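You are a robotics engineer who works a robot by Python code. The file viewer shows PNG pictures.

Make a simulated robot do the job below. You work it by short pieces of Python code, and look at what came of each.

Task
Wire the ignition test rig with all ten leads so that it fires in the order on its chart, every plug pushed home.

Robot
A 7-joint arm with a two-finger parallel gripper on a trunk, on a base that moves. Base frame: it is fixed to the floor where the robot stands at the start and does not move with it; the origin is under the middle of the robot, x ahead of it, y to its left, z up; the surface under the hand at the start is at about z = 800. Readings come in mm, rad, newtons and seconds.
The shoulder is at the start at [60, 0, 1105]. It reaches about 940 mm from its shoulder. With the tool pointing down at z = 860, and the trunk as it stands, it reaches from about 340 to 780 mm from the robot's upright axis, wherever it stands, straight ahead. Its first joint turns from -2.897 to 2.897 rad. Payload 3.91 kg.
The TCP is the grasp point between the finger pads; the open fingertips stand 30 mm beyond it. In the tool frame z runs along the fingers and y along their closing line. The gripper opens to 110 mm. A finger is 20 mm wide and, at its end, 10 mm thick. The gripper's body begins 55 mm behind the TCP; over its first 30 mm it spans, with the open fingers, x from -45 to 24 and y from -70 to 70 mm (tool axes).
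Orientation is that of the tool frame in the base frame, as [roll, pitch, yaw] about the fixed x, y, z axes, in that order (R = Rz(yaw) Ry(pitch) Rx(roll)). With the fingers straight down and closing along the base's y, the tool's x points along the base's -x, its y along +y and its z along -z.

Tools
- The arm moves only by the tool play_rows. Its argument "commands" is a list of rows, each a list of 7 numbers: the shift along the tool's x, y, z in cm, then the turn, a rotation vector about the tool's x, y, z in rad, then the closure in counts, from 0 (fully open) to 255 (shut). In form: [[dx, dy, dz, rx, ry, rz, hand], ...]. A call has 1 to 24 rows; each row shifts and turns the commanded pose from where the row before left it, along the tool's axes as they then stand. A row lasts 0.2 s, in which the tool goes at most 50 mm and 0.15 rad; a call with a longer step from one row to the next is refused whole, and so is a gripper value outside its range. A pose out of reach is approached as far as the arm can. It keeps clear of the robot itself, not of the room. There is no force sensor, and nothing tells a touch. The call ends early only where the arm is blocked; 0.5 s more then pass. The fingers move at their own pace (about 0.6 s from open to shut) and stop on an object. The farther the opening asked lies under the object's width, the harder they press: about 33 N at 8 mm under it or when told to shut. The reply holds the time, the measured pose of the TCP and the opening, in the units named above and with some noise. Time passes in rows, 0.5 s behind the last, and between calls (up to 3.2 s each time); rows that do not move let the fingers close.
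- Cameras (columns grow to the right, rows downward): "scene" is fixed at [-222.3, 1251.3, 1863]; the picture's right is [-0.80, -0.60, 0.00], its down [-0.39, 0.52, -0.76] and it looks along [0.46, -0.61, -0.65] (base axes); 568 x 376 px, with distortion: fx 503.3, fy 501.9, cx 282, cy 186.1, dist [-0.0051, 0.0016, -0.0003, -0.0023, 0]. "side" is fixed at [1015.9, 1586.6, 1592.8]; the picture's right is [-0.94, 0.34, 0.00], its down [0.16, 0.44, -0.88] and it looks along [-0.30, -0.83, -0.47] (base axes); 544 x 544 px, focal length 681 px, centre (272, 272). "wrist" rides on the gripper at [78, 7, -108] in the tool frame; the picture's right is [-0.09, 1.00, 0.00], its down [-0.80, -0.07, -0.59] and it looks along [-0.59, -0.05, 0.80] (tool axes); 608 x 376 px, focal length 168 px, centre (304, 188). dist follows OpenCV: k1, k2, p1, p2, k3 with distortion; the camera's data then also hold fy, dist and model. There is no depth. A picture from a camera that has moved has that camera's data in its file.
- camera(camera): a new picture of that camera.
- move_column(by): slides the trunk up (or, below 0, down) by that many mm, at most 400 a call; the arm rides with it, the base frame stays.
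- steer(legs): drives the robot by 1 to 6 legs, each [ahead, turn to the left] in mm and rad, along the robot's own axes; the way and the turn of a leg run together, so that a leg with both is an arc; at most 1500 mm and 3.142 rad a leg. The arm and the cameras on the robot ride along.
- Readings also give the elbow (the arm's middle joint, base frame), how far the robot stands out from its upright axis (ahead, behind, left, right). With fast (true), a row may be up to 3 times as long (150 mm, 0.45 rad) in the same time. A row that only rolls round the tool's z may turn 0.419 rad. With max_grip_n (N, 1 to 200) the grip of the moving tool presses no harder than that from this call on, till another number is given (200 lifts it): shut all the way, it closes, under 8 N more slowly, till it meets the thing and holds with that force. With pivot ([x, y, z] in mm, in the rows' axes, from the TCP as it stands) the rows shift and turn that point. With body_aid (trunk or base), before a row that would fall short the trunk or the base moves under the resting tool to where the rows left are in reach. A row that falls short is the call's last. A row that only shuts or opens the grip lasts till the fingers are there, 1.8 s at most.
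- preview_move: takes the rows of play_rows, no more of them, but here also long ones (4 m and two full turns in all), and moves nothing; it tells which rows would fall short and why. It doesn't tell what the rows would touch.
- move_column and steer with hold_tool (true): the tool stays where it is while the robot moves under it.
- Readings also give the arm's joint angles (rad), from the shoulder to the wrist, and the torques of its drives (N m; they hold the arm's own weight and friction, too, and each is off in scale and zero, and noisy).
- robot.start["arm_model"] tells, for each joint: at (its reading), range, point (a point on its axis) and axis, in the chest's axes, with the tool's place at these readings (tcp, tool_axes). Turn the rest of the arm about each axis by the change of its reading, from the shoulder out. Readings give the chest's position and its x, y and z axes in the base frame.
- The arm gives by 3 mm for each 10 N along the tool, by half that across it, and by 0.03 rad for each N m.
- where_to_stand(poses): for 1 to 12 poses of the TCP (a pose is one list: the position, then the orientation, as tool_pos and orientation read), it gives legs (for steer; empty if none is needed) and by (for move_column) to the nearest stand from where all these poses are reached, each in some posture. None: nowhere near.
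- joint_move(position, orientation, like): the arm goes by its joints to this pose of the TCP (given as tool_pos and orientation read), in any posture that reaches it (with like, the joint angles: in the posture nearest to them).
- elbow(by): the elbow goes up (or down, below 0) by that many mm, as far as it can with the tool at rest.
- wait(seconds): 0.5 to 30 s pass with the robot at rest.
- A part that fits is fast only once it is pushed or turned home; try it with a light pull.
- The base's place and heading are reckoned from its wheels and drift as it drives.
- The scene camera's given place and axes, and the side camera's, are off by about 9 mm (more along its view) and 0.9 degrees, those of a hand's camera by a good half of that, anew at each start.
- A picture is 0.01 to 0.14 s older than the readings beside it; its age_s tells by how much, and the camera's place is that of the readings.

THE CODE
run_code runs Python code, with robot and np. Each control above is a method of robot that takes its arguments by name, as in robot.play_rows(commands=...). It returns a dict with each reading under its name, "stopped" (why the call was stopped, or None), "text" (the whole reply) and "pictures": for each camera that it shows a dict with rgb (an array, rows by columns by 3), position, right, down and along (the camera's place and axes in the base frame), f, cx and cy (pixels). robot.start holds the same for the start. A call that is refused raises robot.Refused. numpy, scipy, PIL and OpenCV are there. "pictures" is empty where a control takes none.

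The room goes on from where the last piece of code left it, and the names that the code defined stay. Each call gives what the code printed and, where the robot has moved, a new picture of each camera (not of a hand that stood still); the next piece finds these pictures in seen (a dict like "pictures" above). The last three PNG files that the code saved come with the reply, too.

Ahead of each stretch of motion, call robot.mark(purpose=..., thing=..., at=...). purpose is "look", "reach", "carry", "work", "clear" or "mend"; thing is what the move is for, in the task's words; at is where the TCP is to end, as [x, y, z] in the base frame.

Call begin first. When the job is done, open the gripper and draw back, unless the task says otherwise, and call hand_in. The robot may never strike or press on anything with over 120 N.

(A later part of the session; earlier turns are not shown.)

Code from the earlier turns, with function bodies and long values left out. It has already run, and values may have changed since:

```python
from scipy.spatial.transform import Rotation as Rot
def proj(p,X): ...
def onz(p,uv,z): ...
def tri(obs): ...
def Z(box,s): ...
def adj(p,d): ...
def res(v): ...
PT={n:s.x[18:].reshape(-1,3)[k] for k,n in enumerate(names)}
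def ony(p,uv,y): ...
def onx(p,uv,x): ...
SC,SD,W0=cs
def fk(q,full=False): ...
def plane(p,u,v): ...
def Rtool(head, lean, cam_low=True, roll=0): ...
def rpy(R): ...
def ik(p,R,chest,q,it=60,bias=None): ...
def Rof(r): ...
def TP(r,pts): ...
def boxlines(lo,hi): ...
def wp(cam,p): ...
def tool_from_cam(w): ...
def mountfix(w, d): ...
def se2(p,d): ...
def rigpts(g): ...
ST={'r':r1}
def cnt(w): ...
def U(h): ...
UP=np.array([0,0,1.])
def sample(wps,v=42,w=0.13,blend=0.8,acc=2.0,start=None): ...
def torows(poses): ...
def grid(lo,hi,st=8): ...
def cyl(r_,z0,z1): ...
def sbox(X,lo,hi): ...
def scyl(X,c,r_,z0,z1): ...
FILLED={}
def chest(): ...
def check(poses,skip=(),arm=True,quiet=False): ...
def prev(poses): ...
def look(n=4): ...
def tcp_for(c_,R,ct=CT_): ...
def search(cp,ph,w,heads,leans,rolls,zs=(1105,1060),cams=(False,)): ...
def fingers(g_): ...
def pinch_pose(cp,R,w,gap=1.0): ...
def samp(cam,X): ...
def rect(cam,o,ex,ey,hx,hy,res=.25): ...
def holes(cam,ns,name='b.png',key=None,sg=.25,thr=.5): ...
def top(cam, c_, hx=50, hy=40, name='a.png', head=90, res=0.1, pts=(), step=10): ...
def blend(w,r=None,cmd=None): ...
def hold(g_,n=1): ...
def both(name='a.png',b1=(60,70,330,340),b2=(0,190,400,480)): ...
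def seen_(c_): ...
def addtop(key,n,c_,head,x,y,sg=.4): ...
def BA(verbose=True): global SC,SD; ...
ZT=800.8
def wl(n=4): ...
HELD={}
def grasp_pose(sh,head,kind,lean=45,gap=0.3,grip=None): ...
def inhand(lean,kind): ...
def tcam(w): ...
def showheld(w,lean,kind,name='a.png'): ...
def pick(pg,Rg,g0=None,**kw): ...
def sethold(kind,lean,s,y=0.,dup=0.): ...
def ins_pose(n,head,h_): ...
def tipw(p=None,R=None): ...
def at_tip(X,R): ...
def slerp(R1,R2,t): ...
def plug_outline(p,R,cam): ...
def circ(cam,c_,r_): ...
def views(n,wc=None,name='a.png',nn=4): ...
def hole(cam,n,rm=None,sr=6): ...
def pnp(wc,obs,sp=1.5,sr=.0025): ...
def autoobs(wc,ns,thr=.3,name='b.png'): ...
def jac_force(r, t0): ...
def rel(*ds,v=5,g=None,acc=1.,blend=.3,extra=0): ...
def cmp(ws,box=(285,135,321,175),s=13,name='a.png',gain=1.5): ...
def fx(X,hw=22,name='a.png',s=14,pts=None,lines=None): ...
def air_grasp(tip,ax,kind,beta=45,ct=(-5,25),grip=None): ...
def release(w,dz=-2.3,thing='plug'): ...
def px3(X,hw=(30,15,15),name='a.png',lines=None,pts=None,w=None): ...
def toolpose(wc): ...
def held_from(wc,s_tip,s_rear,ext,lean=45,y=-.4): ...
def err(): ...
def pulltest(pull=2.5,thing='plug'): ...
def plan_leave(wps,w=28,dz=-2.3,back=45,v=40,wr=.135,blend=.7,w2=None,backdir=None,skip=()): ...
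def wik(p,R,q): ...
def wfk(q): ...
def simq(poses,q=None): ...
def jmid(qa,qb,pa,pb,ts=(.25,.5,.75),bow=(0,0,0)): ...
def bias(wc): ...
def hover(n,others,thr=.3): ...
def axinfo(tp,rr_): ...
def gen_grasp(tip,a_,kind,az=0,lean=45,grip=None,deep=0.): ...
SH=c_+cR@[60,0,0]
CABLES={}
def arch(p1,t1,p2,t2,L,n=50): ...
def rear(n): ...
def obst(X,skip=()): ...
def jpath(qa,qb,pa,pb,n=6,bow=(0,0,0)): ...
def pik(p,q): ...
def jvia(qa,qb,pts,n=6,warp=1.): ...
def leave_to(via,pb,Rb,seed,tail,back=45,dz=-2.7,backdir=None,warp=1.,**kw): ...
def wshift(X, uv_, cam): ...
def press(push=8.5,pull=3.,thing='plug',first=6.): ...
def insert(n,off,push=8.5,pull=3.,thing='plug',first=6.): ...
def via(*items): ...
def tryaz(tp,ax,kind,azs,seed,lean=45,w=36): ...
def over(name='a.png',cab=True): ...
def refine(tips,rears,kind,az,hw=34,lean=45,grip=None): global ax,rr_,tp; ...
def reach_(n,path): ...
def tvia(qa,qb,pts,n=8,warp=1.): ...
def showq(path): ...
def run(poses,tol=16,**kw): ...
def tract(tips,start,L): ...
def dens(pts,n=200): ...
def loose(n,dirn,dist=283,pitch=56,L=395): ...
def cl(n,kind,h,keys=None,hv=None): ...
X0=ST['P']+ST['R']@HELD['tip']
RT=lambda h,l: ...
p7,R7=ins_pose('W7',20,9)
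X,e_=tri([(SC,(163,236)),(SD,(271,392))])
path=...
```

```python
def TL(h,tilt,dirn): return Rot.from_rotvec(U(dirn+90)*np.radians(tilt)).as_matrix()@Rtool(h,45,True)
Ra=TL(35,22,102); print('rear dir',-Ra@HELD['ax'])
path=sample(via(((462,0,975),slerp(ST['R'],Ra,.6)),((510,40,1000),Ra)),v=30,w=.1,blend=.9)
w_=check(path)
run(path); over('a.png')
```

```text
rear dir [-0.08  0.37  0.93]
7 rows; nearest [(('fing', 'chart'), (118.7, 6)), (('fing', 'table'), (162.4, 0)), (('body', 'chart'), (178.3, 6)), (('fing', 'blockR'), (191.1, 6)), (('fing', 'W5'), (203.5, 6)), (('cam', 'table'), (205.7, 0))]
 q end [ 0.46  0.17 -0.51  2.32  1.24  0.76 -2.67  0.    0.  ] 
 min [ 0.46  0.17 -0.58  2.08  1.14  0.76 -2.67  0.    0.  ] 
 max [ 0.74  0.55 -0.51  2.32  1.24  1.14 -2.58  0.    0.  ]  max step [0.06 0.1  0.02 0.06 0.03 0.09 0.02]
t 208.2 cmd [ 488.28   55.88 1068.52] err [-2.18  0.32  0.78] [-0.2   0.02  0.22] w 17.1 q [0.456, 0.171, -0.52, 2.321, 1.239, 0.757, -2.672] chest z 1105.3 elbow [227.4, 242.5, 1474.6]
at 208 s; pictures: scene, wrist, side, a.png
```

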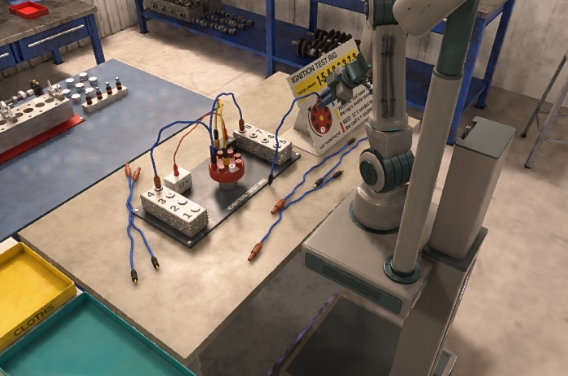

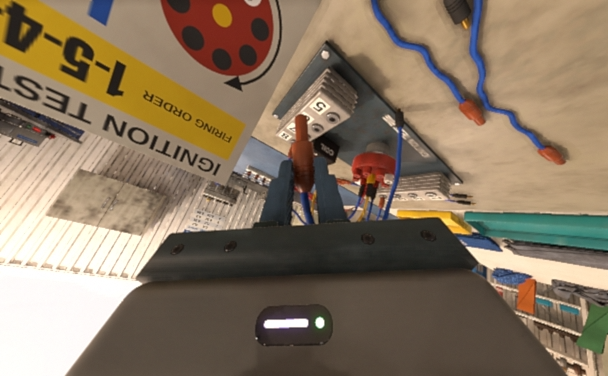

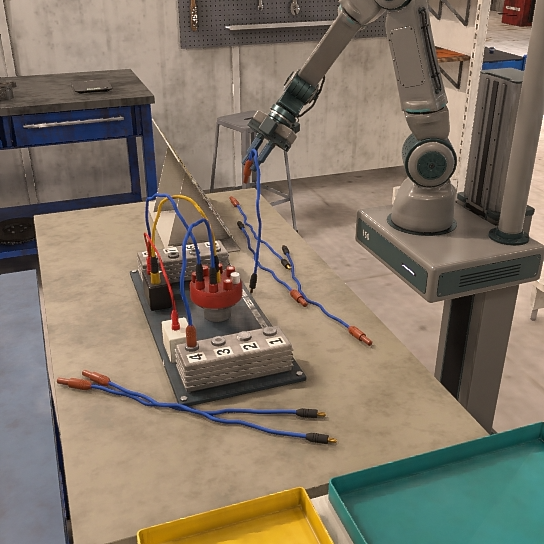

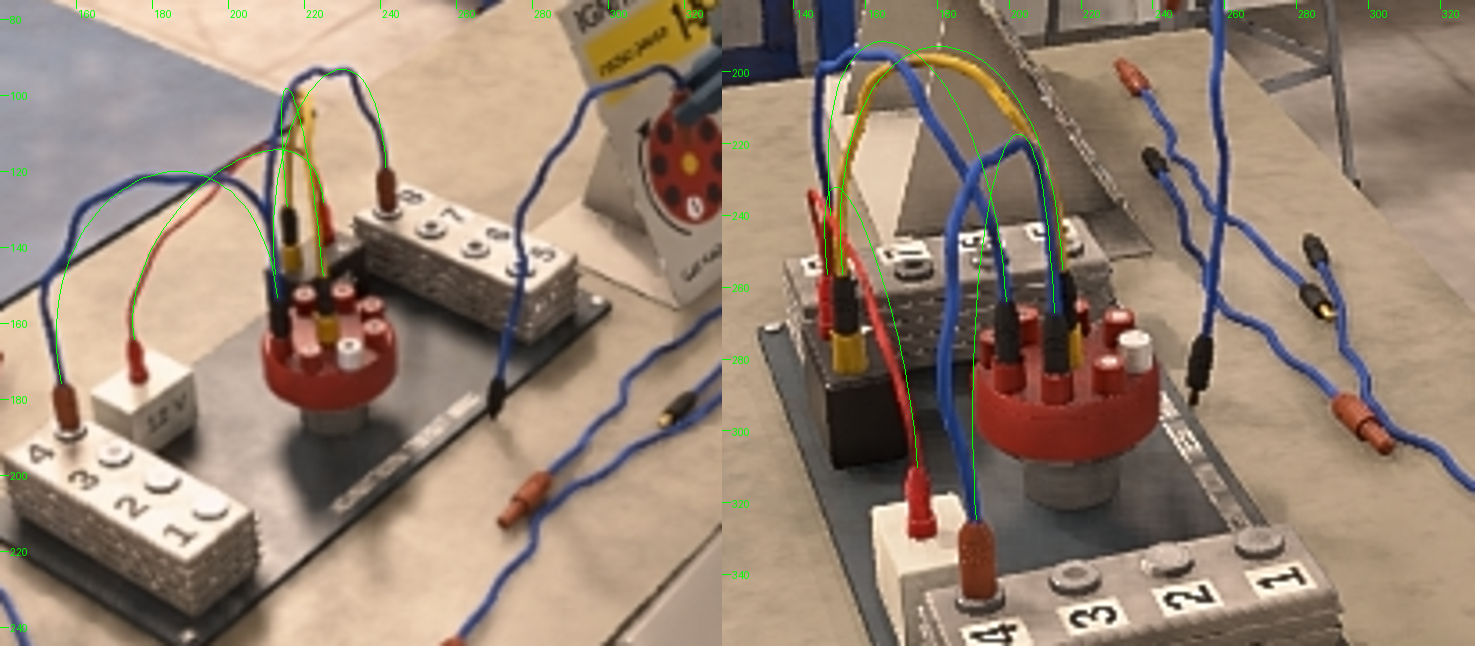

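```python
def ov(a,b):
    X,e_=tri([(SC,(140+a[0]/3.8,75+a[1]/3.8)),(SD,(120+(b[0]-722)/3.59,180+b[1]/3.59))]); return X
tt=ov((494,420),(1194,404)); tr=ov((498,378),(1205,338)); axinfo(tt,tr); print(tt,tr)
hr=ST['P']+ST['R']@(HELD['tip']-HELD['ax']*71.8); print('held rear',hr)
def elast(th0,a,b,N=0.,F=0.,L=395,n=40,Lp=53):
    """planar; th from vertical; weights in mm of cable; N up, F outward at the tail's tip"""
    ds=L/n; 
    def en(th):
        t=np.r_[th0,th]; k=np.diff(t); mid=t[1:]; z=np.cumsum(np.cos(mid))*ds; x=np.cumsum(np.sin(mid))*ds
        E=a*np.sum(k**2*np.r_[2,np.ones(n-1)])/ds/2+np.sum(z)*ds+b*(z[-1]+22*np.cos(t[-1]))-N*(z[-1]+Lp*np.cos(t[-1]))-F*(x[-1]+Lp*np.sin(t[-1]))
        return E/1e4
    from scipy.optimize import minimize
    r=minimize(en,th0+(2.9-th0)*(1-np.exp(-np.arange(1,n+1)/10)),method='L-BFGS-B',options=dict(maxiter=800,maxfun=100000,ftol=1e-12))
    th=r.x; P=np.c_[np.r_[0,np.cumsum(np.sin(th))*ds],np.r_[0,np.cumsum(np.cos(th))*ds]]
    return P,P[-1]+Lp*np.array([np.sin(th[-1]),np.cos(th[-1])]),np.degrees(th[-1])-90
for a in (3e6,4.5e6,6e6):
    for b in (120,220):
        print(a,b,[(t,elast(np.radians(t),a,b)[1].round().tolist(),round(elast(np.radians(t),a,b)[2])) for t in (0,22,45)])
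```

```text
len 50.9 head -18.3 pitch 81.8
[562.99 249.06 800.43] [556.1  251.34 850.8 ]
held rear [ 504.41   66.31 1066.57]
3000000.0 120 [(0, [200.0, -270.0], 80), (22, [191.0, -307.0], 82), (45, [176.0, -342.0], 84)]
3000000.0 220 [(0, [167.0, -294.0], 85), (22, [161.0, -325.0], 86), (45, [150.0, -355.0], 87)]
4500000.0 120 [(0, [261.0, -211.0], 69), (22, [248.0, -262.0], 73), (45, [228.0, -309.0], 77)]
4500000.0 220 [(0, [216.0, -251.0], 79), (22, [207.0, -291.0], 81), (45, [192.0, -330.0], 83)]
6000000.0 120 [(0, [310.0, -148.0], 57), (22, [296.0, -215.0], 64), (45, [272.0, -276.0], 69)]
6000000.0 220 [(0, [258.0, -208.0], 71), (22, [247.0, -258.0], 75), (45, [228.0, -306.0], 78)]
at 208 s; pictures: none, as the robot has not moved
```

```python
Ra=TL(33,24,106)
path=sample(via(((522,78,1052),Ra)),v=25,w=.1,blend=.9)
w_=check(path)
run(path+path[-1:]); over('a.png')
```

```text
5 rows; nearest [(('fing', 'chart'), (121.0, 0)), (('body', 'chart'), (180.1, 0)), (('fing', 'blockR'), (194.0, 0)), (('fing', 'W5'), (205.6, 0)), (('fing', 'W6'), (235.7, 0)), (('fing', 'table'), (238.0, 0))]
 q end [ 0.36 -0.02 -0.47  2.36  1.15  0.64 -2.45  0.    0.  ] 
 min [ 0.36 -0.02 -0.52  2.32  1.15  0.64 -2.65  0.    0.  ] 
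 max [ 0.45  0.16 -0.47  2.36  1.24  0.75 -2.45  0.05  0.01]  max step [0.03 0.07 0.02 0.02 0.03 0.04 0.07]
t 209.5 cmd [ 497.47   96.12 1119.  ] err [-1.87  0.28 -1.5 ] [-0.12 -0.09  0.22] w 17.1 q [0.368, -0.026, -0.466, 2.367, 1.145, 0.642, -2.463] chest z 1105.3 elbow [164.1, 276.8, 1484.3]
at 210 s; pictures: scene, wrist, side, a.png
```

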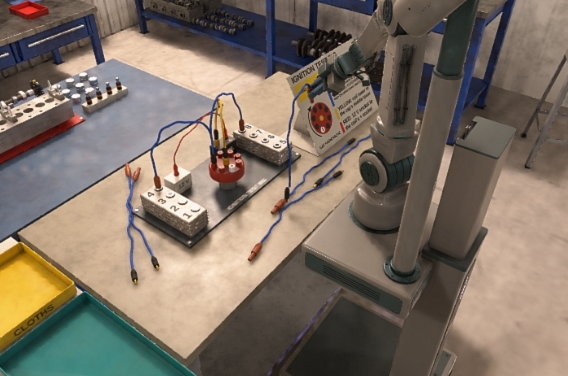

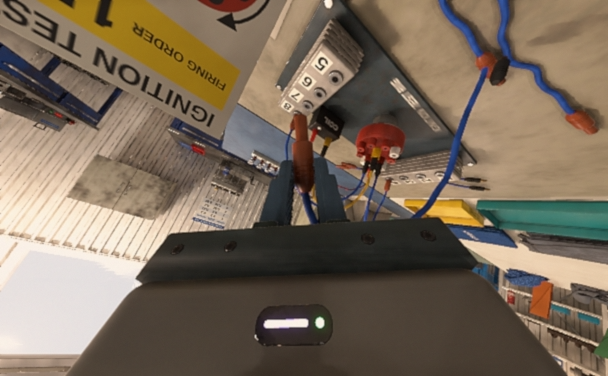

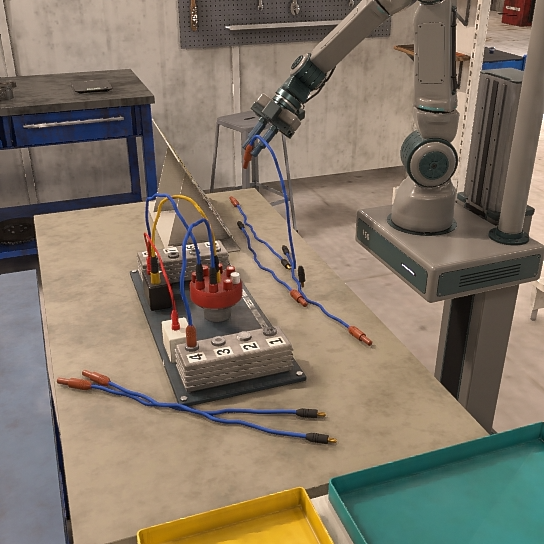

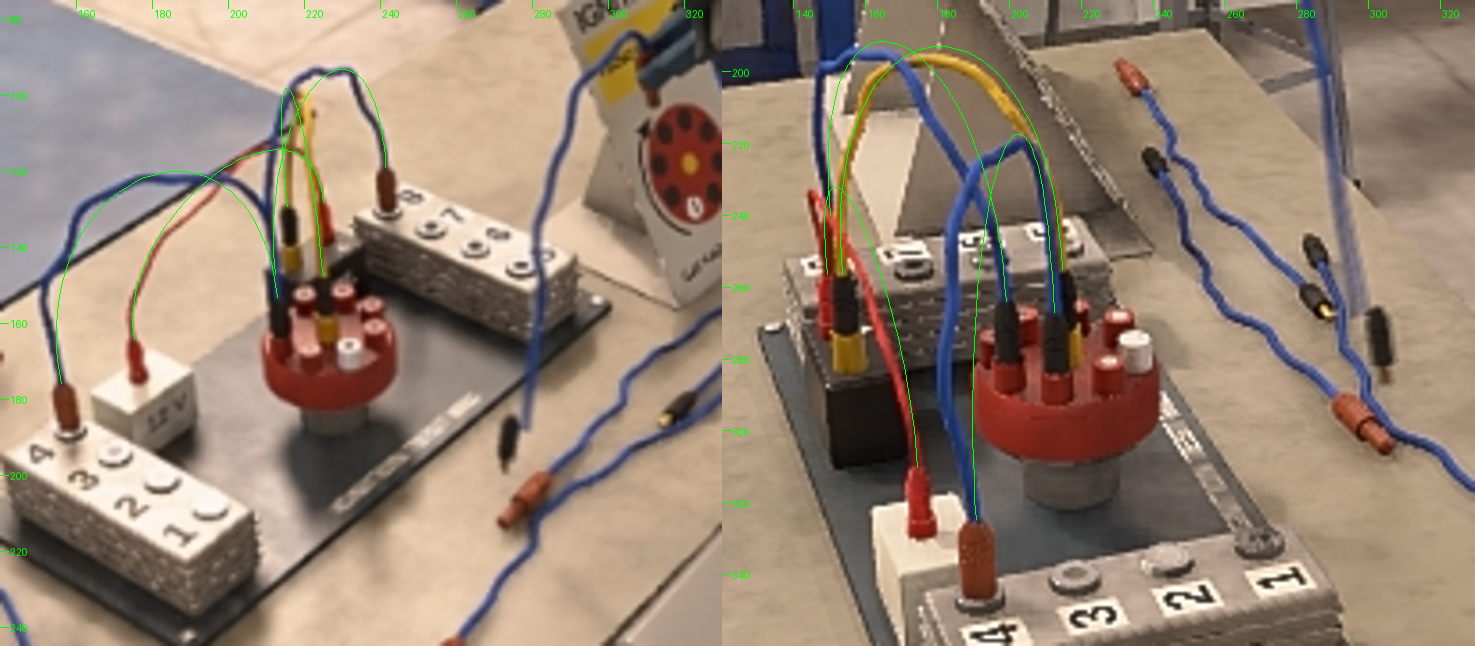

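```python
over('a.png')
```

```text
at 210 s; pictures: a.png
```

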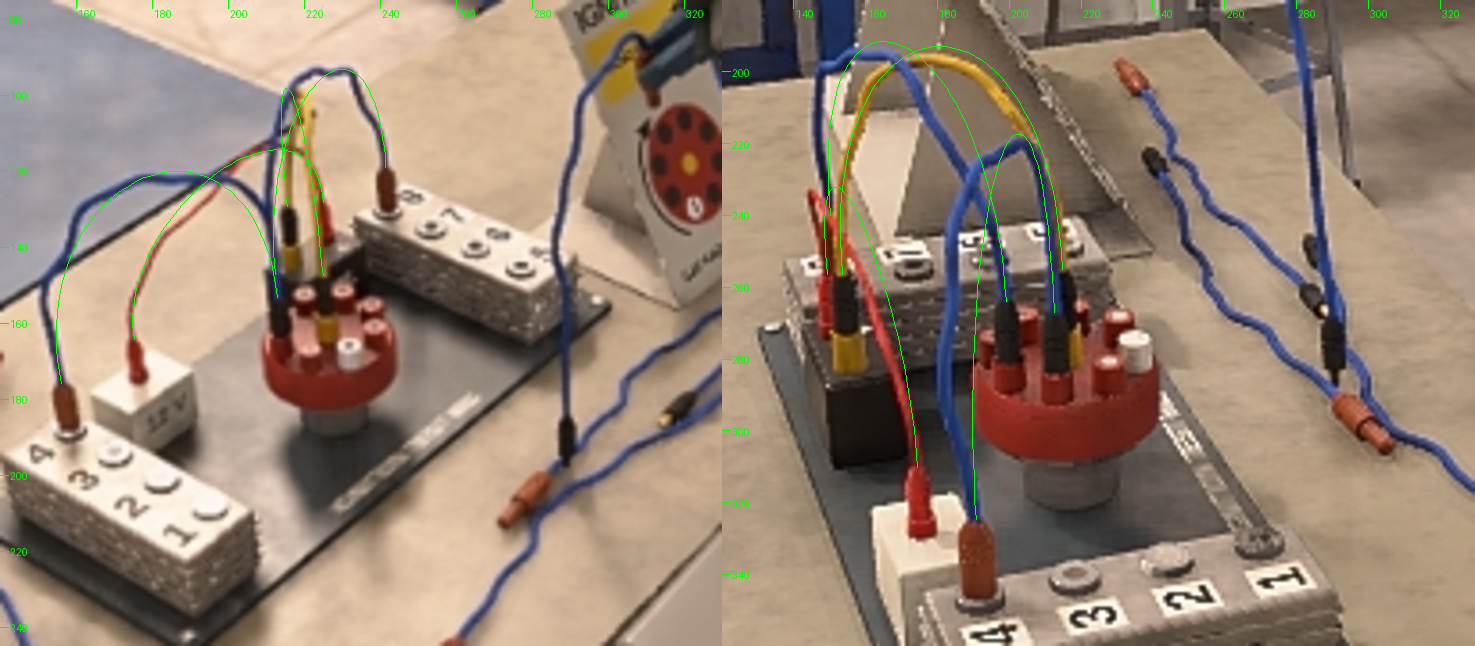

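```python
tt=ov((567,466),(1336,385)); tr=ov((566,418),(1331,318)); print(tt,tr)
r=robot.camera(camera='side'); print(r.get('t')); t3=fx(tt,hw=30,s=12)
```

```text
[470.11 268.36 808.47] [473.49 266.03 858.02]
None
at 210 s; pictures: a.png
```

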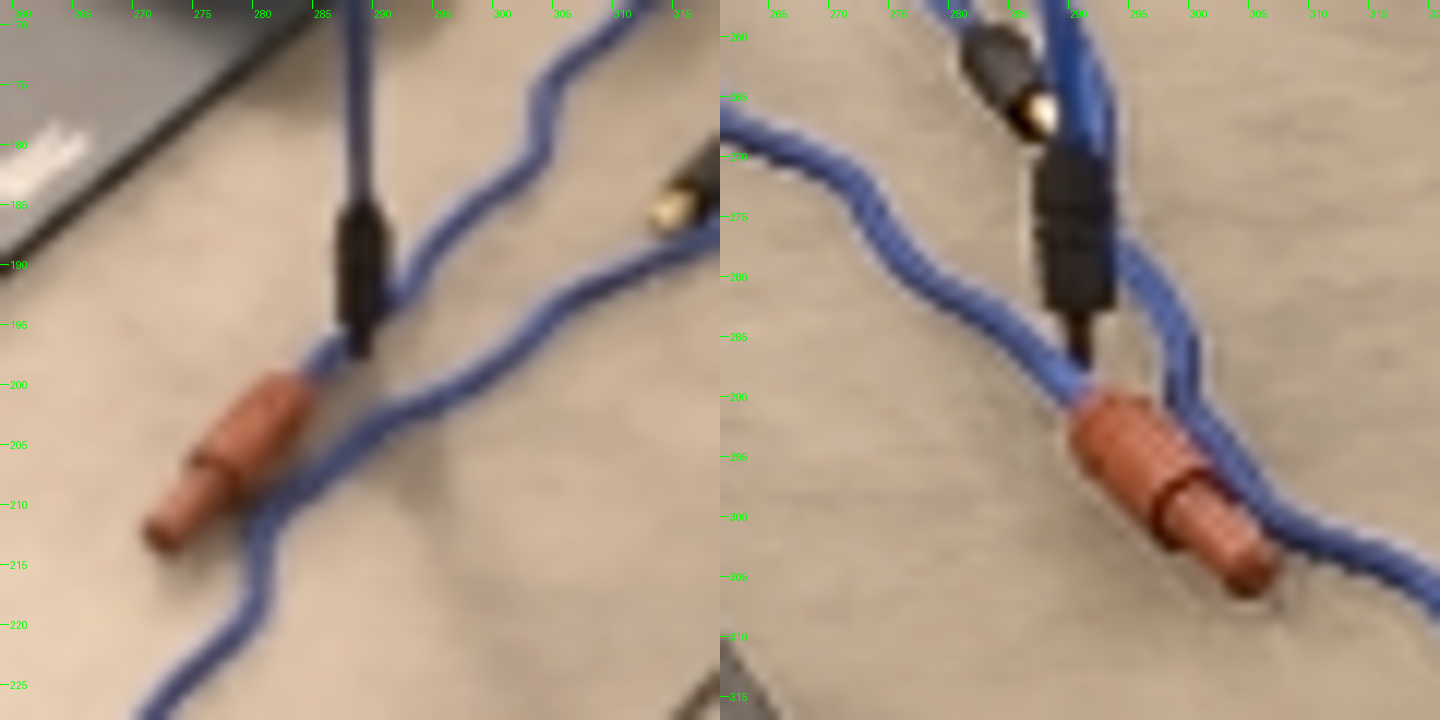

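```python
p7,R7=ins_pose('W7',18,9); Ra=ST['R']
path=sample(via(((517,88,1032),Ra,.5),((562,102,985),slerp(Ra,R7,.35)),((635,118,942),slerp(Ra,R7,.85)),(PT['W7']+[-24,-6,40],R7),(PT['W7']+[0,0,20],R7,.5),(PT['W7']+UP*9,R7,.35)),v=36,w=.12,blend=.8)
w_=check(path,skip=('W7',))
if w_[0][1][0]>8:
    run(path+path[-1:]); off=hover('W7',['W6','W5']); over('c.png')
```

```text
13 rows; nearest [(('body', 'chart'), (25.0, 9)), (('fing', '~8'), (37.0, 12)), (('fing', 'plugW8'), (37.8, 12)), (('cam', 'chart'), (53.1, 12)), (('fing', 'blockR'), (56.2, 12)), (('fing', 'W6'), (59.5, 12))]
 q end [ 0.28  0.67 -0.28  1.96  1.77  0.67 -2.31  0.01  0.  ] 
 min [ 0.28 -0.02 -0.46  1.96  1.17  0.62 -2.58  0.    0.  ] 
 max [ 0.37  0.67 -0.28  2.4   1.77  0.7  -2.27  0.01  0.  ]  max step [0.01 0.1  0.03 0.07 0.11 0.02 0.07]
t 213.6 cmd [703.99 130.51 956.5 ] err [-0.39  0.19 -0.3 ] [-0.09  0.06  0.25] w 17.1 q [0.29, 0.67, -0.265, 1.958, 1.759, 0.668, -2.313] chest z 1105.3 elbow [401.3, 224.8, 1379.8]
tip est [-0.85 -0.21  8.72]
pnp shift [-0.81 -0.61 -0.99 -0.01  0.03 -0.  ] sd [1.07 0.6  1.18] res {'W6': (-0.0, -0.1)}
tip off [-1.7  -0.85  7.66] axis tilt [-0.11 -0.08]
at 214 s; pictures: scene, wrist, side, a.png, b.png, c.png
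```

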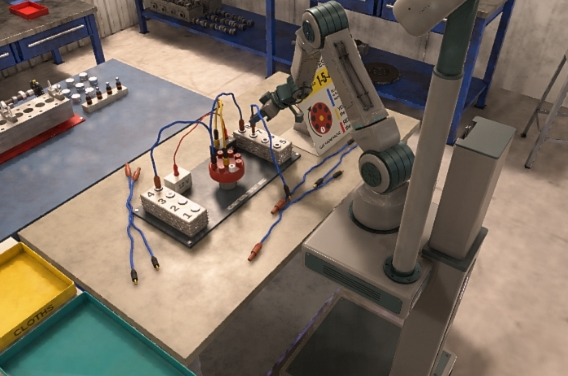

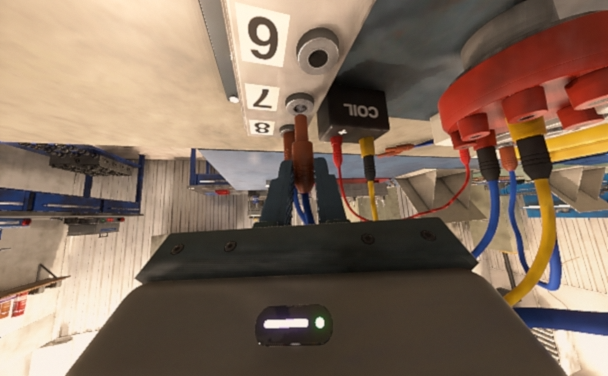

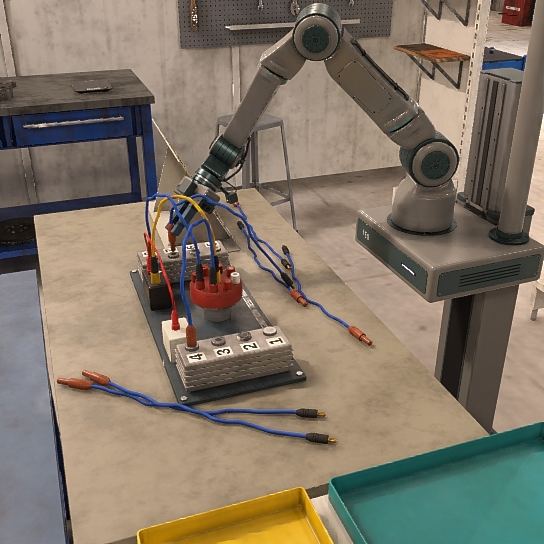

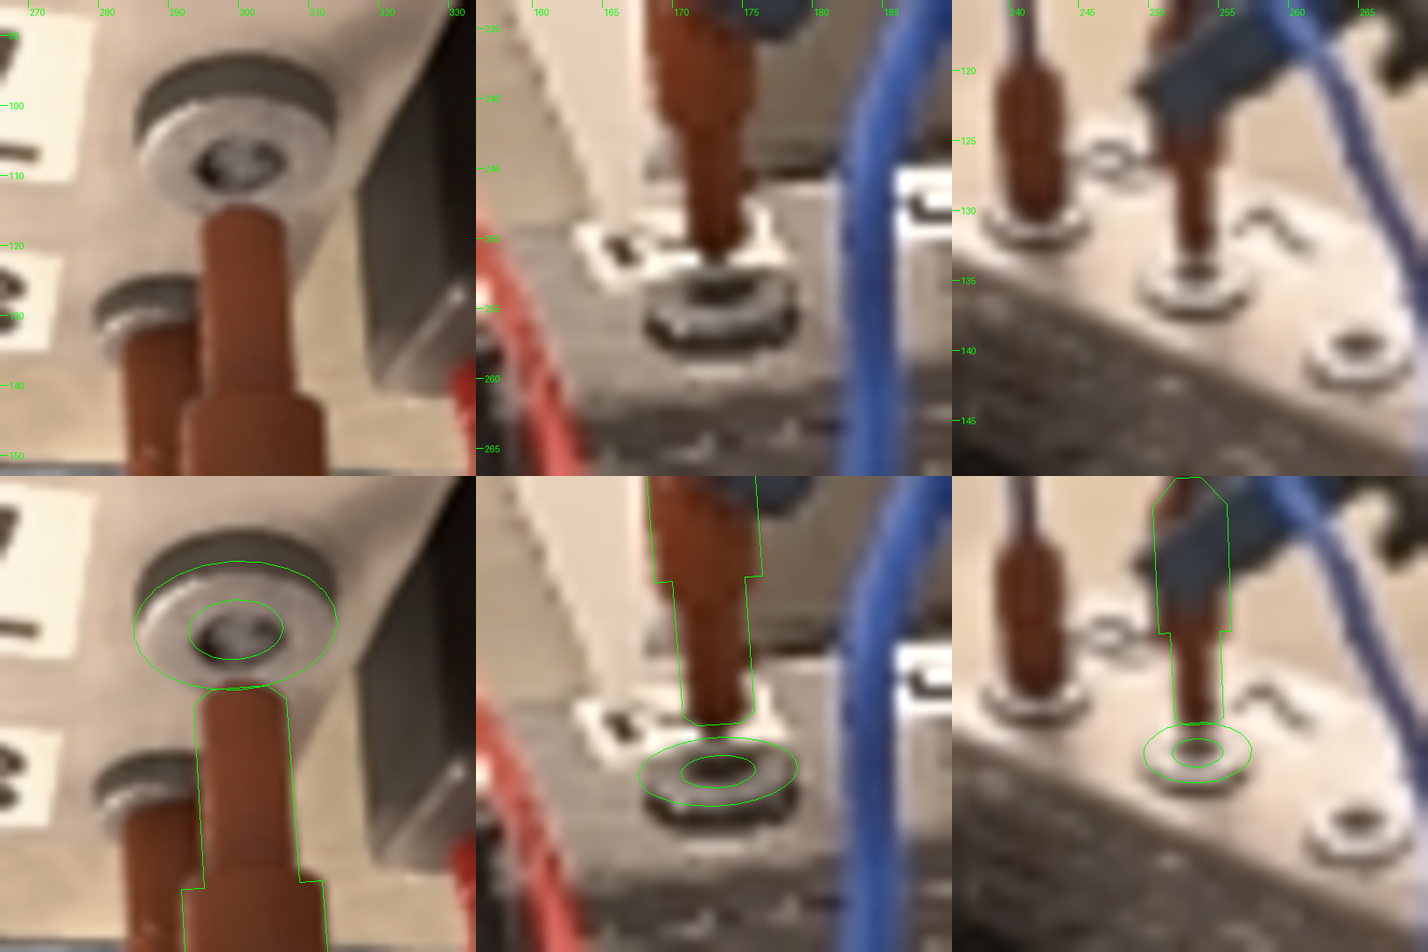

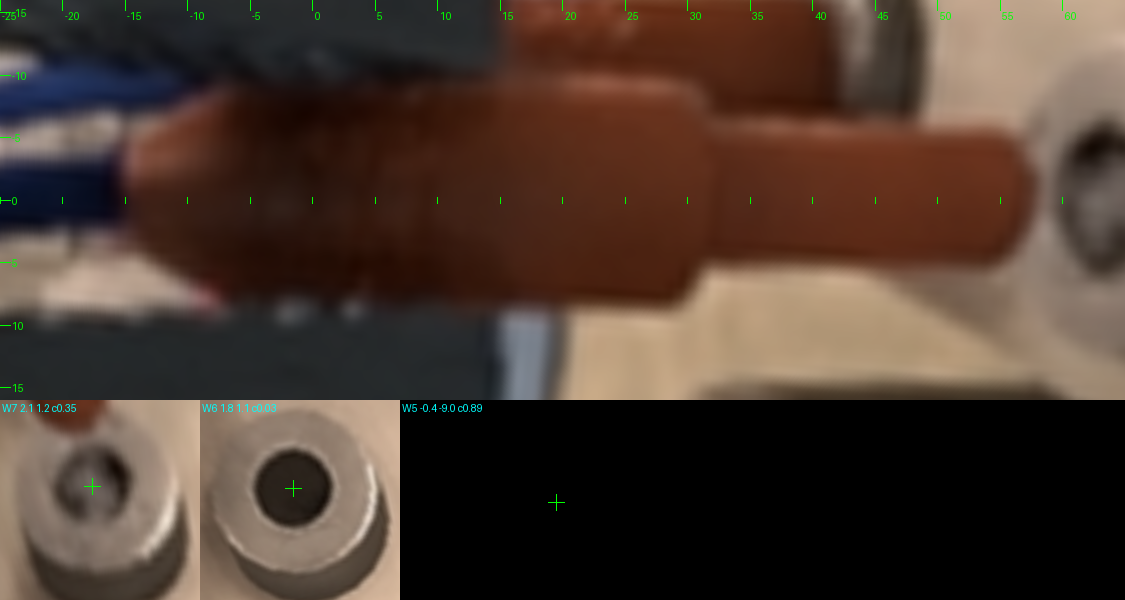

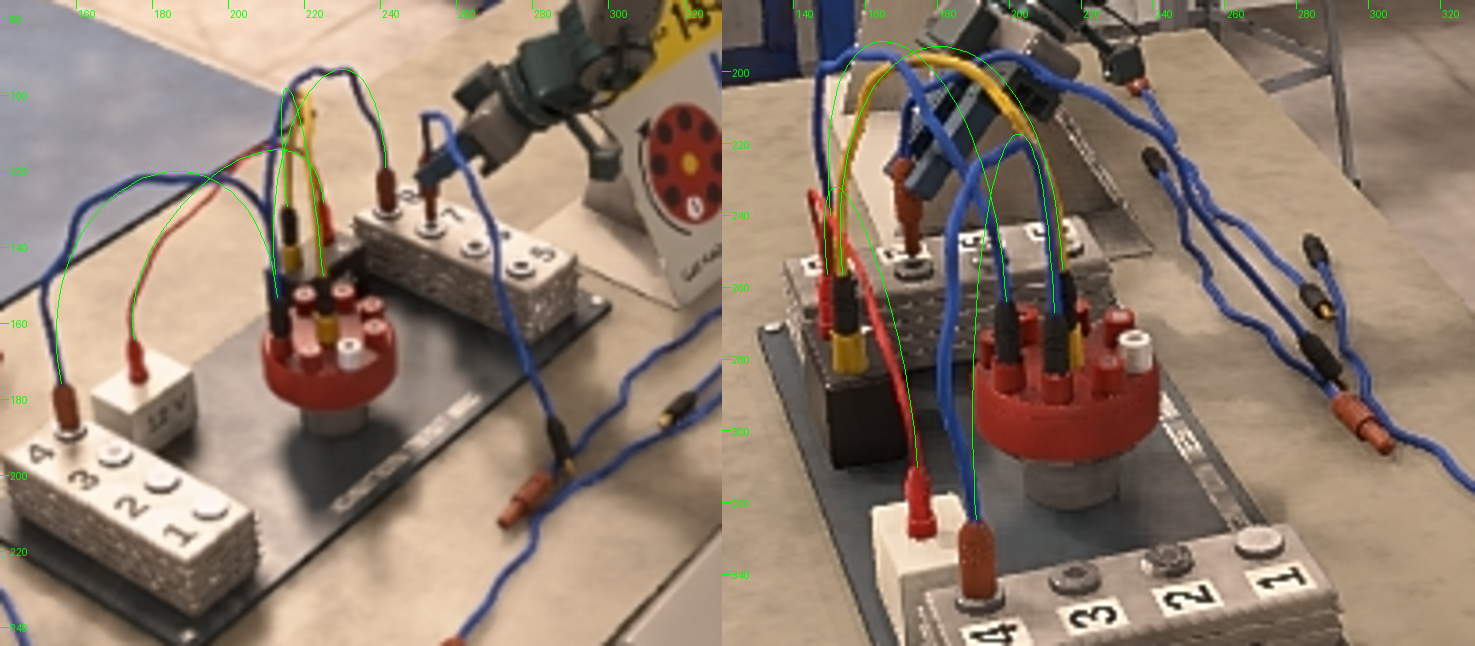

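```python
insert('W7',[-1.1,-.5,7.6],push=9.5,pull=2.3,thing="orange plug in well 7",first=7)
```

```text
t 215.2 cmd [705.09 131.01 941.9 ] err [-1.39 -0.21 -0.4 ] [-0.28  0.11  0.09] w 17.1 q [0.293, 0.702, -0.26, 1.957, 1.805, 0.674, -2.36] chest z 1105.3 elbow [407.9, 218.9, 1370.5]
entered: err change [-1.  -0.4 -0.1] force [ 0.22 -0.51 -0.19]
t 217.1 cmd [707.35 131.74 912.1 ] err [-4.55 -1.54  8.6 ] [ 0.04 -0.45  0.15] w 17.1 q [0.298, 0.756, -0.255, 1.95, 1.876, 0.695, -2.435] chest z 1104.8 elbow [419.9, 215.3, 1357.1]
pressed: give 9.2 force [-5.12 -0.93 19.39]
t 218.3 cmd [705.09 131.01 923.6 ] err [-0.49 -0.31 -2.4 ] [-0.35  0.33  0.03] w 17.1 q [0.293, 0.745, -0.257, 1.951, 1.854, 0.679, -2.41] chest z 1105.4 elbow [418.3, 215.8, 1360.4]
pull: hand rose 0.5 give -1.8 force [ 1.45 -1.47 -8.44]
at 218 s; pictures: scene, wrist, side, a.png
```

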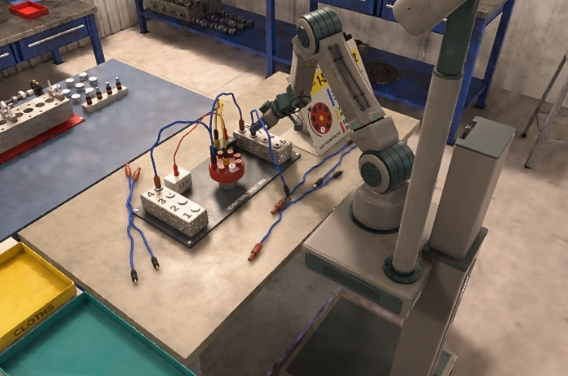

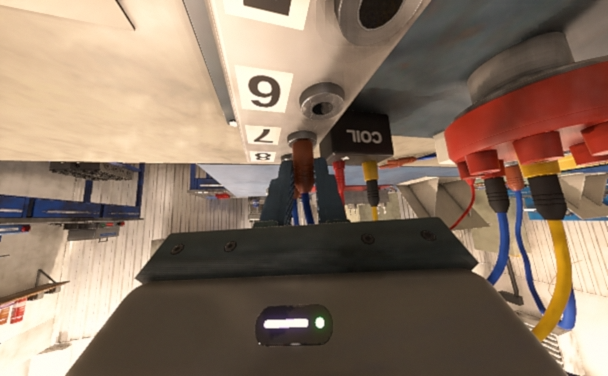

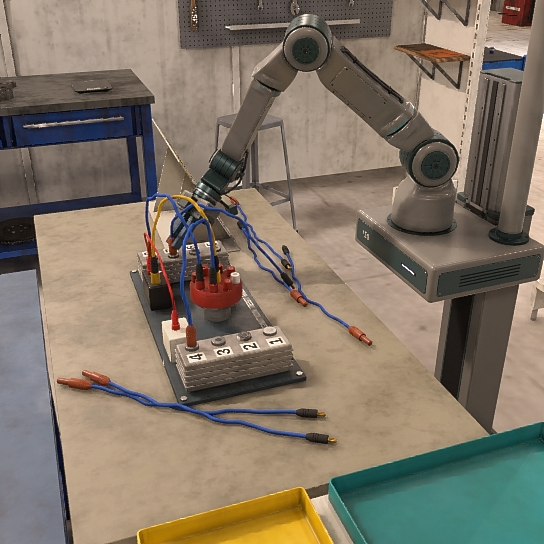

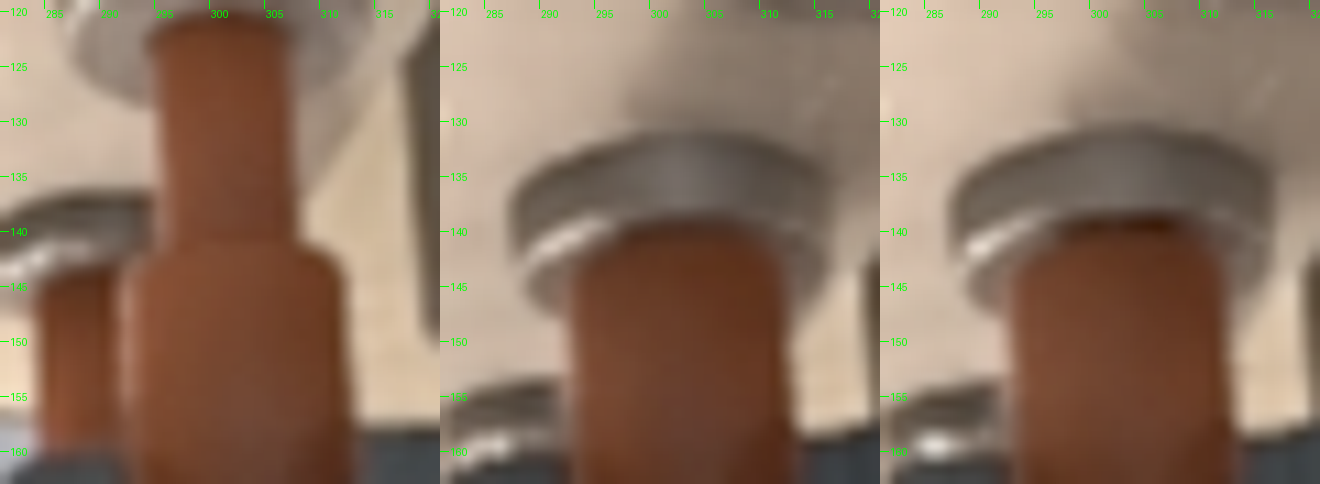

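```python
FILLED['W7']=(9,45)
t3=fx(np.array([440,160,810.]),hw=45,s=8)
```

```text
at 218 s; pictures: a.png
```

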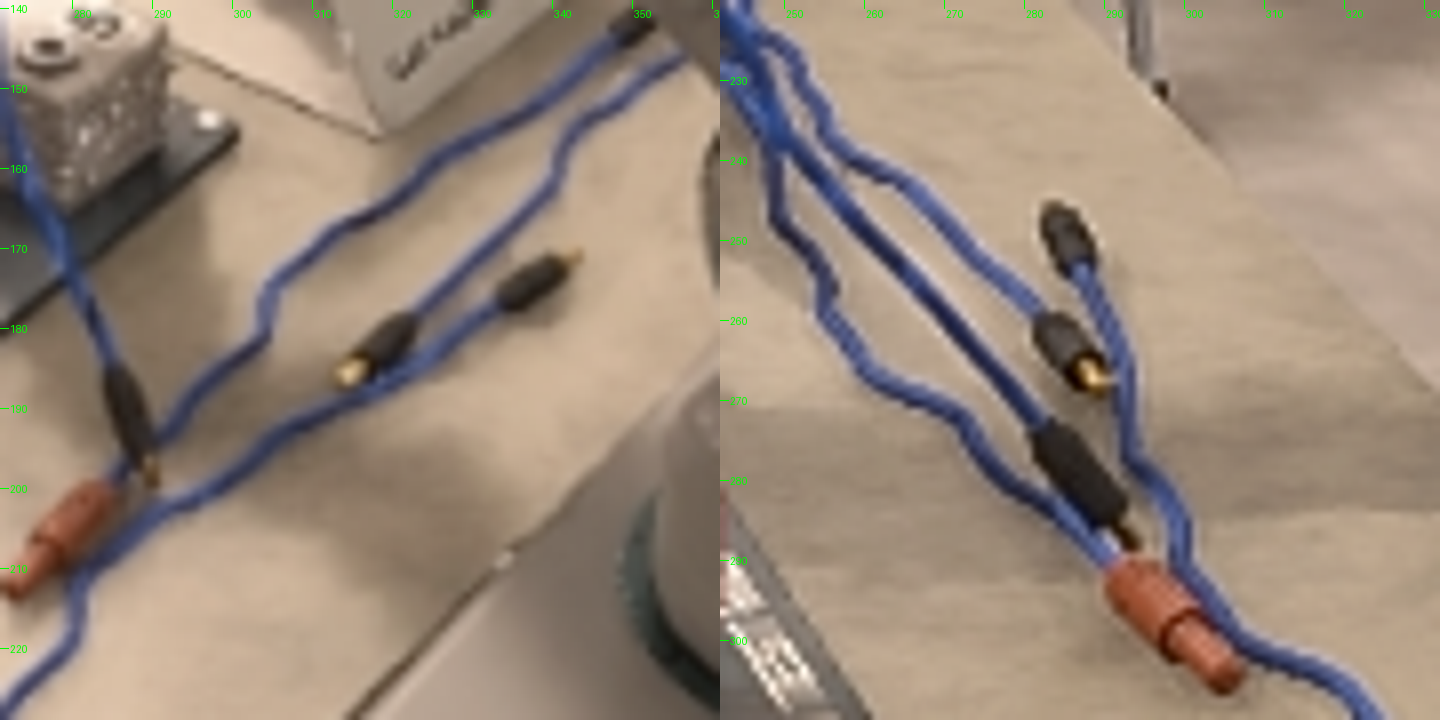

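```python
At=t3((152,484),(1136,545)); Ar=t3((116,368),(1040,425)); aA=axinfo(At,Ar)
Et=t3((342,379),(1103,385)); Er=t3((415,315),(1040,315)); axinfo(Et,Er)
Cr=t3((500,301),(1083,265)); B_=(round(proj(SC,np.array([440,160,810.]))[0][0])-45,round(proj(SC,np.array([440,160,810.]))[0][1])-45)
Ct=onz(SC,(B_[0]+580/8,B_[1]+255/8),ZT+7.2); Cr2=onz(SC,(B_[0]+500/8,B_[1]+301/8),ZT+7.2); print(Ct,Cr2); aC=axinfo(Ct,Cr2)
CABLES['al']=np.vstack([arch(rear('W7'),UP,Ar,-aA,395),np.linspace(Ar,At,6)]); print(CABLES['al'][::7].round()); over('a.png')
hd=np.degrees(np.arctan2(aC[1],aC[0])); sh=Cr2+aC*38
pg,Rg=grasp_pose(sh,hd,'k',45,1.); pre=pg-Rg[:,2]*12+UP*24; print(pg,np.linalg.norm(pre-Rg[:,2]*205-SH))
for s_ in ([.5,.6,0,2.4,2.4,.9,-.5],[0,.6,-.3,2.4,-2.4,.9,0],[0,.6,-.3,2.4,-.5,.9,-1.5]): print(wik(pre,Rg,np.array(s_)))
```

```text
[463.95 272.45 806.88] 0.1
[490.62 260.95 846.25] 0.1
len 48.9 head 156.7 pitch 53.6
[437.89 176.   809.76] 0.0
[438.29 120.6  808.05] 0.1
len 55.4 head 90.4 pitch -1.8
[413.43  93.68 809.94] 0.0
[404.06  44.48 808.  ] [414.57  91.64 808.  ]
len 48.3 head -102.6 pitch -0.0
[[ 722.  136.  921.]
 [ 715.  141.  981.]
 [ 694.  153. 1010.]
 [ 662.  172. 1012.]
 [ 623.  194.  992.]
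 [ 579.  218.  955.]
 [ 534.  241.  905.]
 [ 491.  261.  846.]]
[413.73  87.87 830.08] 322.51400415258956
(array([ 0.78,  2.06,  1.66,  2.26,  0.38,  2.01, -3.  ]), np.float64(350.9630441175562), np.float64(1.7632312092175888))
(array([ 0.03,  0.76, -0.21,  2.44, -1.56,  0.64,  0.07]), np.float64(0.0003478935220177573), np.float64(1.4730792709459553e-06))
(array([-0.56,  1.03, -0.84,  2.44, -0.9 ,  0.09, -0.45]), np.float64(0.07484990200575131), np.float64(9.424284372336474e-05))
at 218 s; pictures: a.png
```

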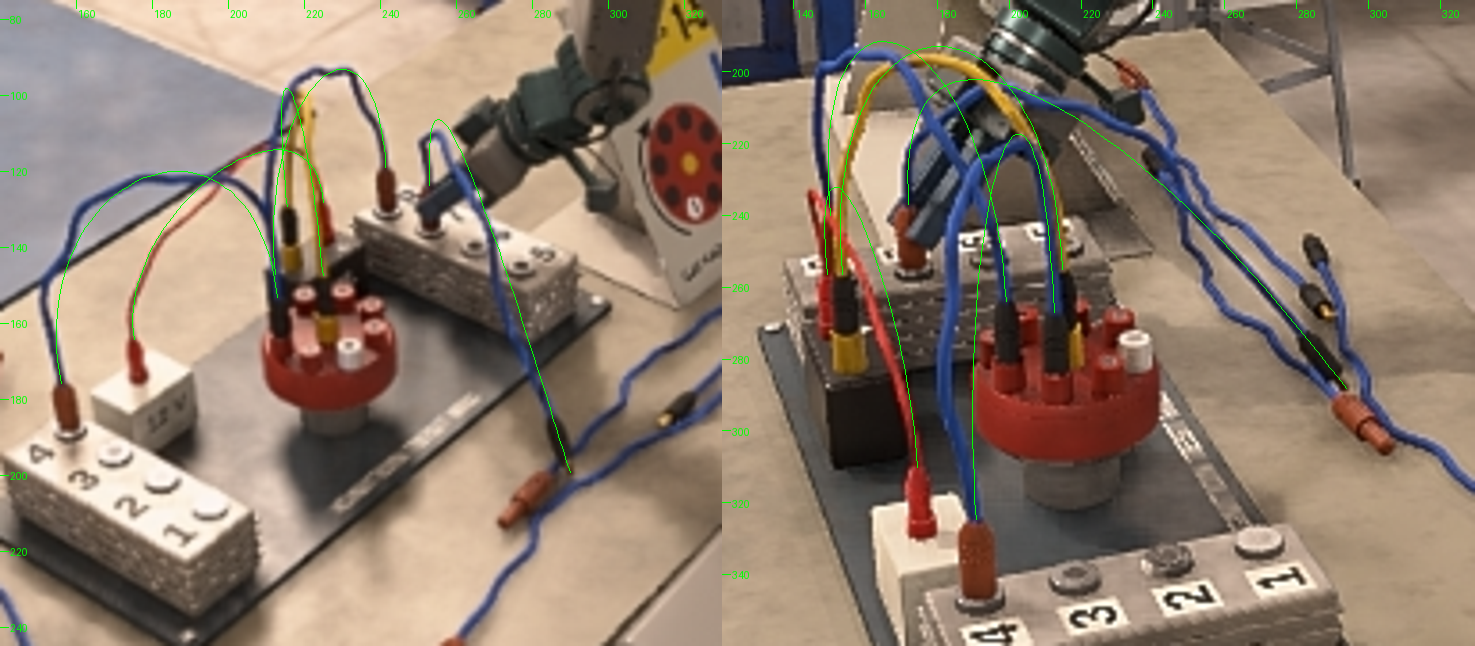

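```python
def showq(path,step=1):
    c_,cR=chest(); q=np.array(ST['r']['joint angles'])
    for i,(p,R,_) in enumerate(path):
        q,e1,e2=ik(cR.T@(p-c_),cR.T@R,np.zeros(3),q)
        if i%step==0 or i==len(path)-1: print(np.round(p),'z',R[:,2],q,round(e1,1))
for mid in ([((570,75,1000),RT(25,35)),((460,50,960),RT(55,0)),(pre+[0,-6,35],RT(74,-38))],
            [((570,75,1000),RT(15,25)),((480,55,960),RT(25,-15)),(pre+[10,-6,35],RT(62,-42))]):
    path=plan_leave(mid+[(pre,Rg,.5)],w=32,w2=25,dz=-2.0); showq(path,2)
```

```text
21 rows; nearest [(('fing', 'plugW7'), (6.4, 0)), (('body', '~al'), (6.7, 1)), (('fing', '~al'), (12.1, 0)), (('body', 'chart'), (15.5, 3)), (('fing', 'W7'), (22.2, 0)), (('fing', 'blockR'), (26.5, 0))]
 q end [-0.62  1.1  -0.91  2.44  0.36  0.06 -1.69  0.08  0.01] 
 min [-0.62  0.45 -0.95  1.96  0.28  0.06 -2.41  0.    0.  ] 
 max [ 0.36  1.1  -0.26  2.45  1.85  0.77 -1.69  0.08  0.01]  max step [0.13 0.11 0.07 0.05 0.16 0.1  0.07]
[701. 130. 927.] z [ 0.67  0.22 -0.71] [ 0.3   0.73 -0.26  1.96  1.85  0.69 -2.41] 0.0
[667. 117. 961.] z [ 0.66  0.22 -0.72] [ 0.32  0.62 -0.29  2.04  1.72  0.7  -2.35] 0.0
[605.  91. 987.] z [ 0.57  0.24 -0.79] [ 0.36  0.51 -0.38  2.1   1.42  0.75 -2.23] 0.0
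[553.  71. 993.] z [ 0.44  0.23 -0.87] [ 0.35  0.46 -0.47  2.12  1.13  0.77 -2.16] 0.0
[517.  63. 981.] z [ 0.27  0.17 -0.95] [ 0.28  0.46 -0.54  2.13  0.87  0.73 -2.13] 0.0
[482.  55. 968.] z [ 0.1   0.07 -0.99] [ 0.19  0.47 -0.62  2.16  0.65  0.68 -2.11] 0.0
[454.  56. 951.] z [-0.04 -0.09 -1.  ] [ 0.04  0.5  -0.72  2.23  0.46  0.54 -2.06] 0.0
[438.  70. 929.] z [-0.11 -0.3  -0.95] [-0.21  0.6  -0.84  2.33  0.32  0.35 -1.92] 0.0
[423.  84. 907.] z [-0.16 -0.5  -0.85] [-0.45  0.79 -0.94  2.42  0.28  0.2  -1.81] 0.0
[416.  93. 879.] z [-0.16 -0.64 -0.75] [-0.58  1.   -0.93  2.45  0.32  0.1  -1.73] 0.0
[416.  96. 863.] z [-0.15 -0.69 -0.71] [-0.62  1.1  -0.91  2.44  0.36  0.06 -1.69] 0.1
23 rows; nearest [(('fing', 'plugW7'), (6.4, 0)), (('body', '~al'), (6.6, 1)), (('fing', '~al'), (12.1, 0)), (('body', 'chart'), (18.6, 2)), (('fing', 'W7'), (22.2, 0)), (('fing', 'blockR'), (26.5, 0))]
 q end [-0.6   1.08 -0.89  2.44 -0.01  0.06 -1.33  0.03  0.01] 
 min [-0.6   0.45 -0.93  1.96 -0.01  0.06 -2.41  0.    0.  ] 
 max [ 0.31  1.08 -0.26  2.44  1.85  0.77 -1.32  0.04  0.01]  max step [0.07 0.07 0.09 0.05 0.23 0.07 0.19]
[701. 130. 927.] z [ 0.67  0.22 -0.71] [ 0.3   0.73 -0.26  1.96  1.85  0.69 -2.41] 0.0
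[667. 117. 961.] z [ 0.65  0.21 -0.73] [ 0.31  0.62 -0.29  2.04  1.71  0.68 -2.32] 0.0
[605.  91. 987.] z [ 0.5   0.15 -0.85] [ 0.28  0.49 -0.41  2.09  1.3   0.62 -1.98] 0.0
[555.  72. 993.] z [ 0.3   0.08 -0.95] [ 0.16  0.45 -0.57  2.09  0.89  0.65 -1.65] 0.0
[522.  64. 979.] z [ 0.07  0.01 -1.  ] [ 0.02  0.52 -0.71  2.07  0.6   0.71 -1.46] 0.0
[491.  58. 964.] z [-0.16 -0.08 -0.98] [-0.09  0.61 -0.82  2.06  0.4   0.77 -1.35] 0.0
[468.  63. 946.] z [-0.29 -0.22 -0.93] [-0.2   0.69 -0.87  2.11  0.26  0.7  -1.33] 0.0
[450.  74. 926.] z [-0.33 -0.38 -0.87] [-0.33  0.77 -0.9   2.2   0.15  0.57 -1.34] 0.0
[433.  86. 905.] z [-0.32 -0.53 -0.78] [-0.47  0.89 -0.93  2.29  0.06  0.43 -1.32] 0.0
[423.  92. 887.] z [-0.27 -0.62 -0.73] [-0.55  0.98 -0.92  2.36  0.02  0.28 -1.32] 0.0
[418.  95. 871.] z [-0.19 -0.67 -0.72] [-0.59  1.04 -0.9   2.42 -0.    0.13 -1.33] 0.0
[416.  96. 863.] z [-0.15 -0.69 -0.71] [-0.6   1.08 -0.89  2.44 -0.01  0.06 -1.33] 0.0
at 218 s; pictures: none, as the robot has not moved
```

```python
mid=[((570,82,1000),RT(22,33)),((460,52,960),RT(52,0)),(pre+[0,-6,35],RT(73,-38))]
path=plan_leave(mid+[(pre,Rg,.5)],w=32,w2=26,dz=-2.0,wr=.14)
release(32,dz=-2.0,thing="orange plug in well 7")
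robot.mark(purpose="reach",thing="black plug of the lead for cylinder 6",at=[round(x) for x in pg])
run(path); wc=wl(); top(wc,np.r_[sh[:2],ZT+7.2],56,38,'a.png',hd,.1,step=5); print(bias(wc))
```

```text
20 rows; nearest [(('fing', 'plugW7'), (6.4, 0)), (('body', '~al'), (6.7, 1)), (('fing', '~al'), (12.0, 0)), (('body', 'chart'), (18.3, 2)), (('fing', 'W7'), (22.4, 0)), (('fing', 'blockR'), (26.7, 0))]
 q end [-0.62  1.1  -0.91  2.44  0.32  0.06 -1.65  0.08  0.01] 
 min [-0.62  0.44 -0.95  1.96  0.26  0.06 -2.41  0.    0.  ] 
 max [ 0.34  1.1  -0.26  2.45  1.85  0.71 -1.65  0.08  0.01]  max step [0.13 0.11 0.07 0.05 0.17 0.1  0.09]
t 219.3 cmd [705.09 131.01 921.6 ] err [-0.49 -0.11 -0.7 ] [-0.27 -0.3   0.13] w 32.1 q [0.293, 0.749, -0.257, 1.953, 1.874, 0.686, -2.431] chest z 1105.5 elbow [420.3, 216.8, 1360.8]
t 223.8 cmd [415.57  96.16 862.57] err [-1.67  0.04 -0.17] [-0.13 -0.16  0.07] w 25.9 q [-0.613, 1.096, -0.908, 2.449, 0.342, 0.051, -1.677] chest z 1104.9 elbow [443.2, 481.0, 1256.4]
[-1.21 -0.08  0.  ]
at 224 s; pictures: scene, wrist, side, a.png
```

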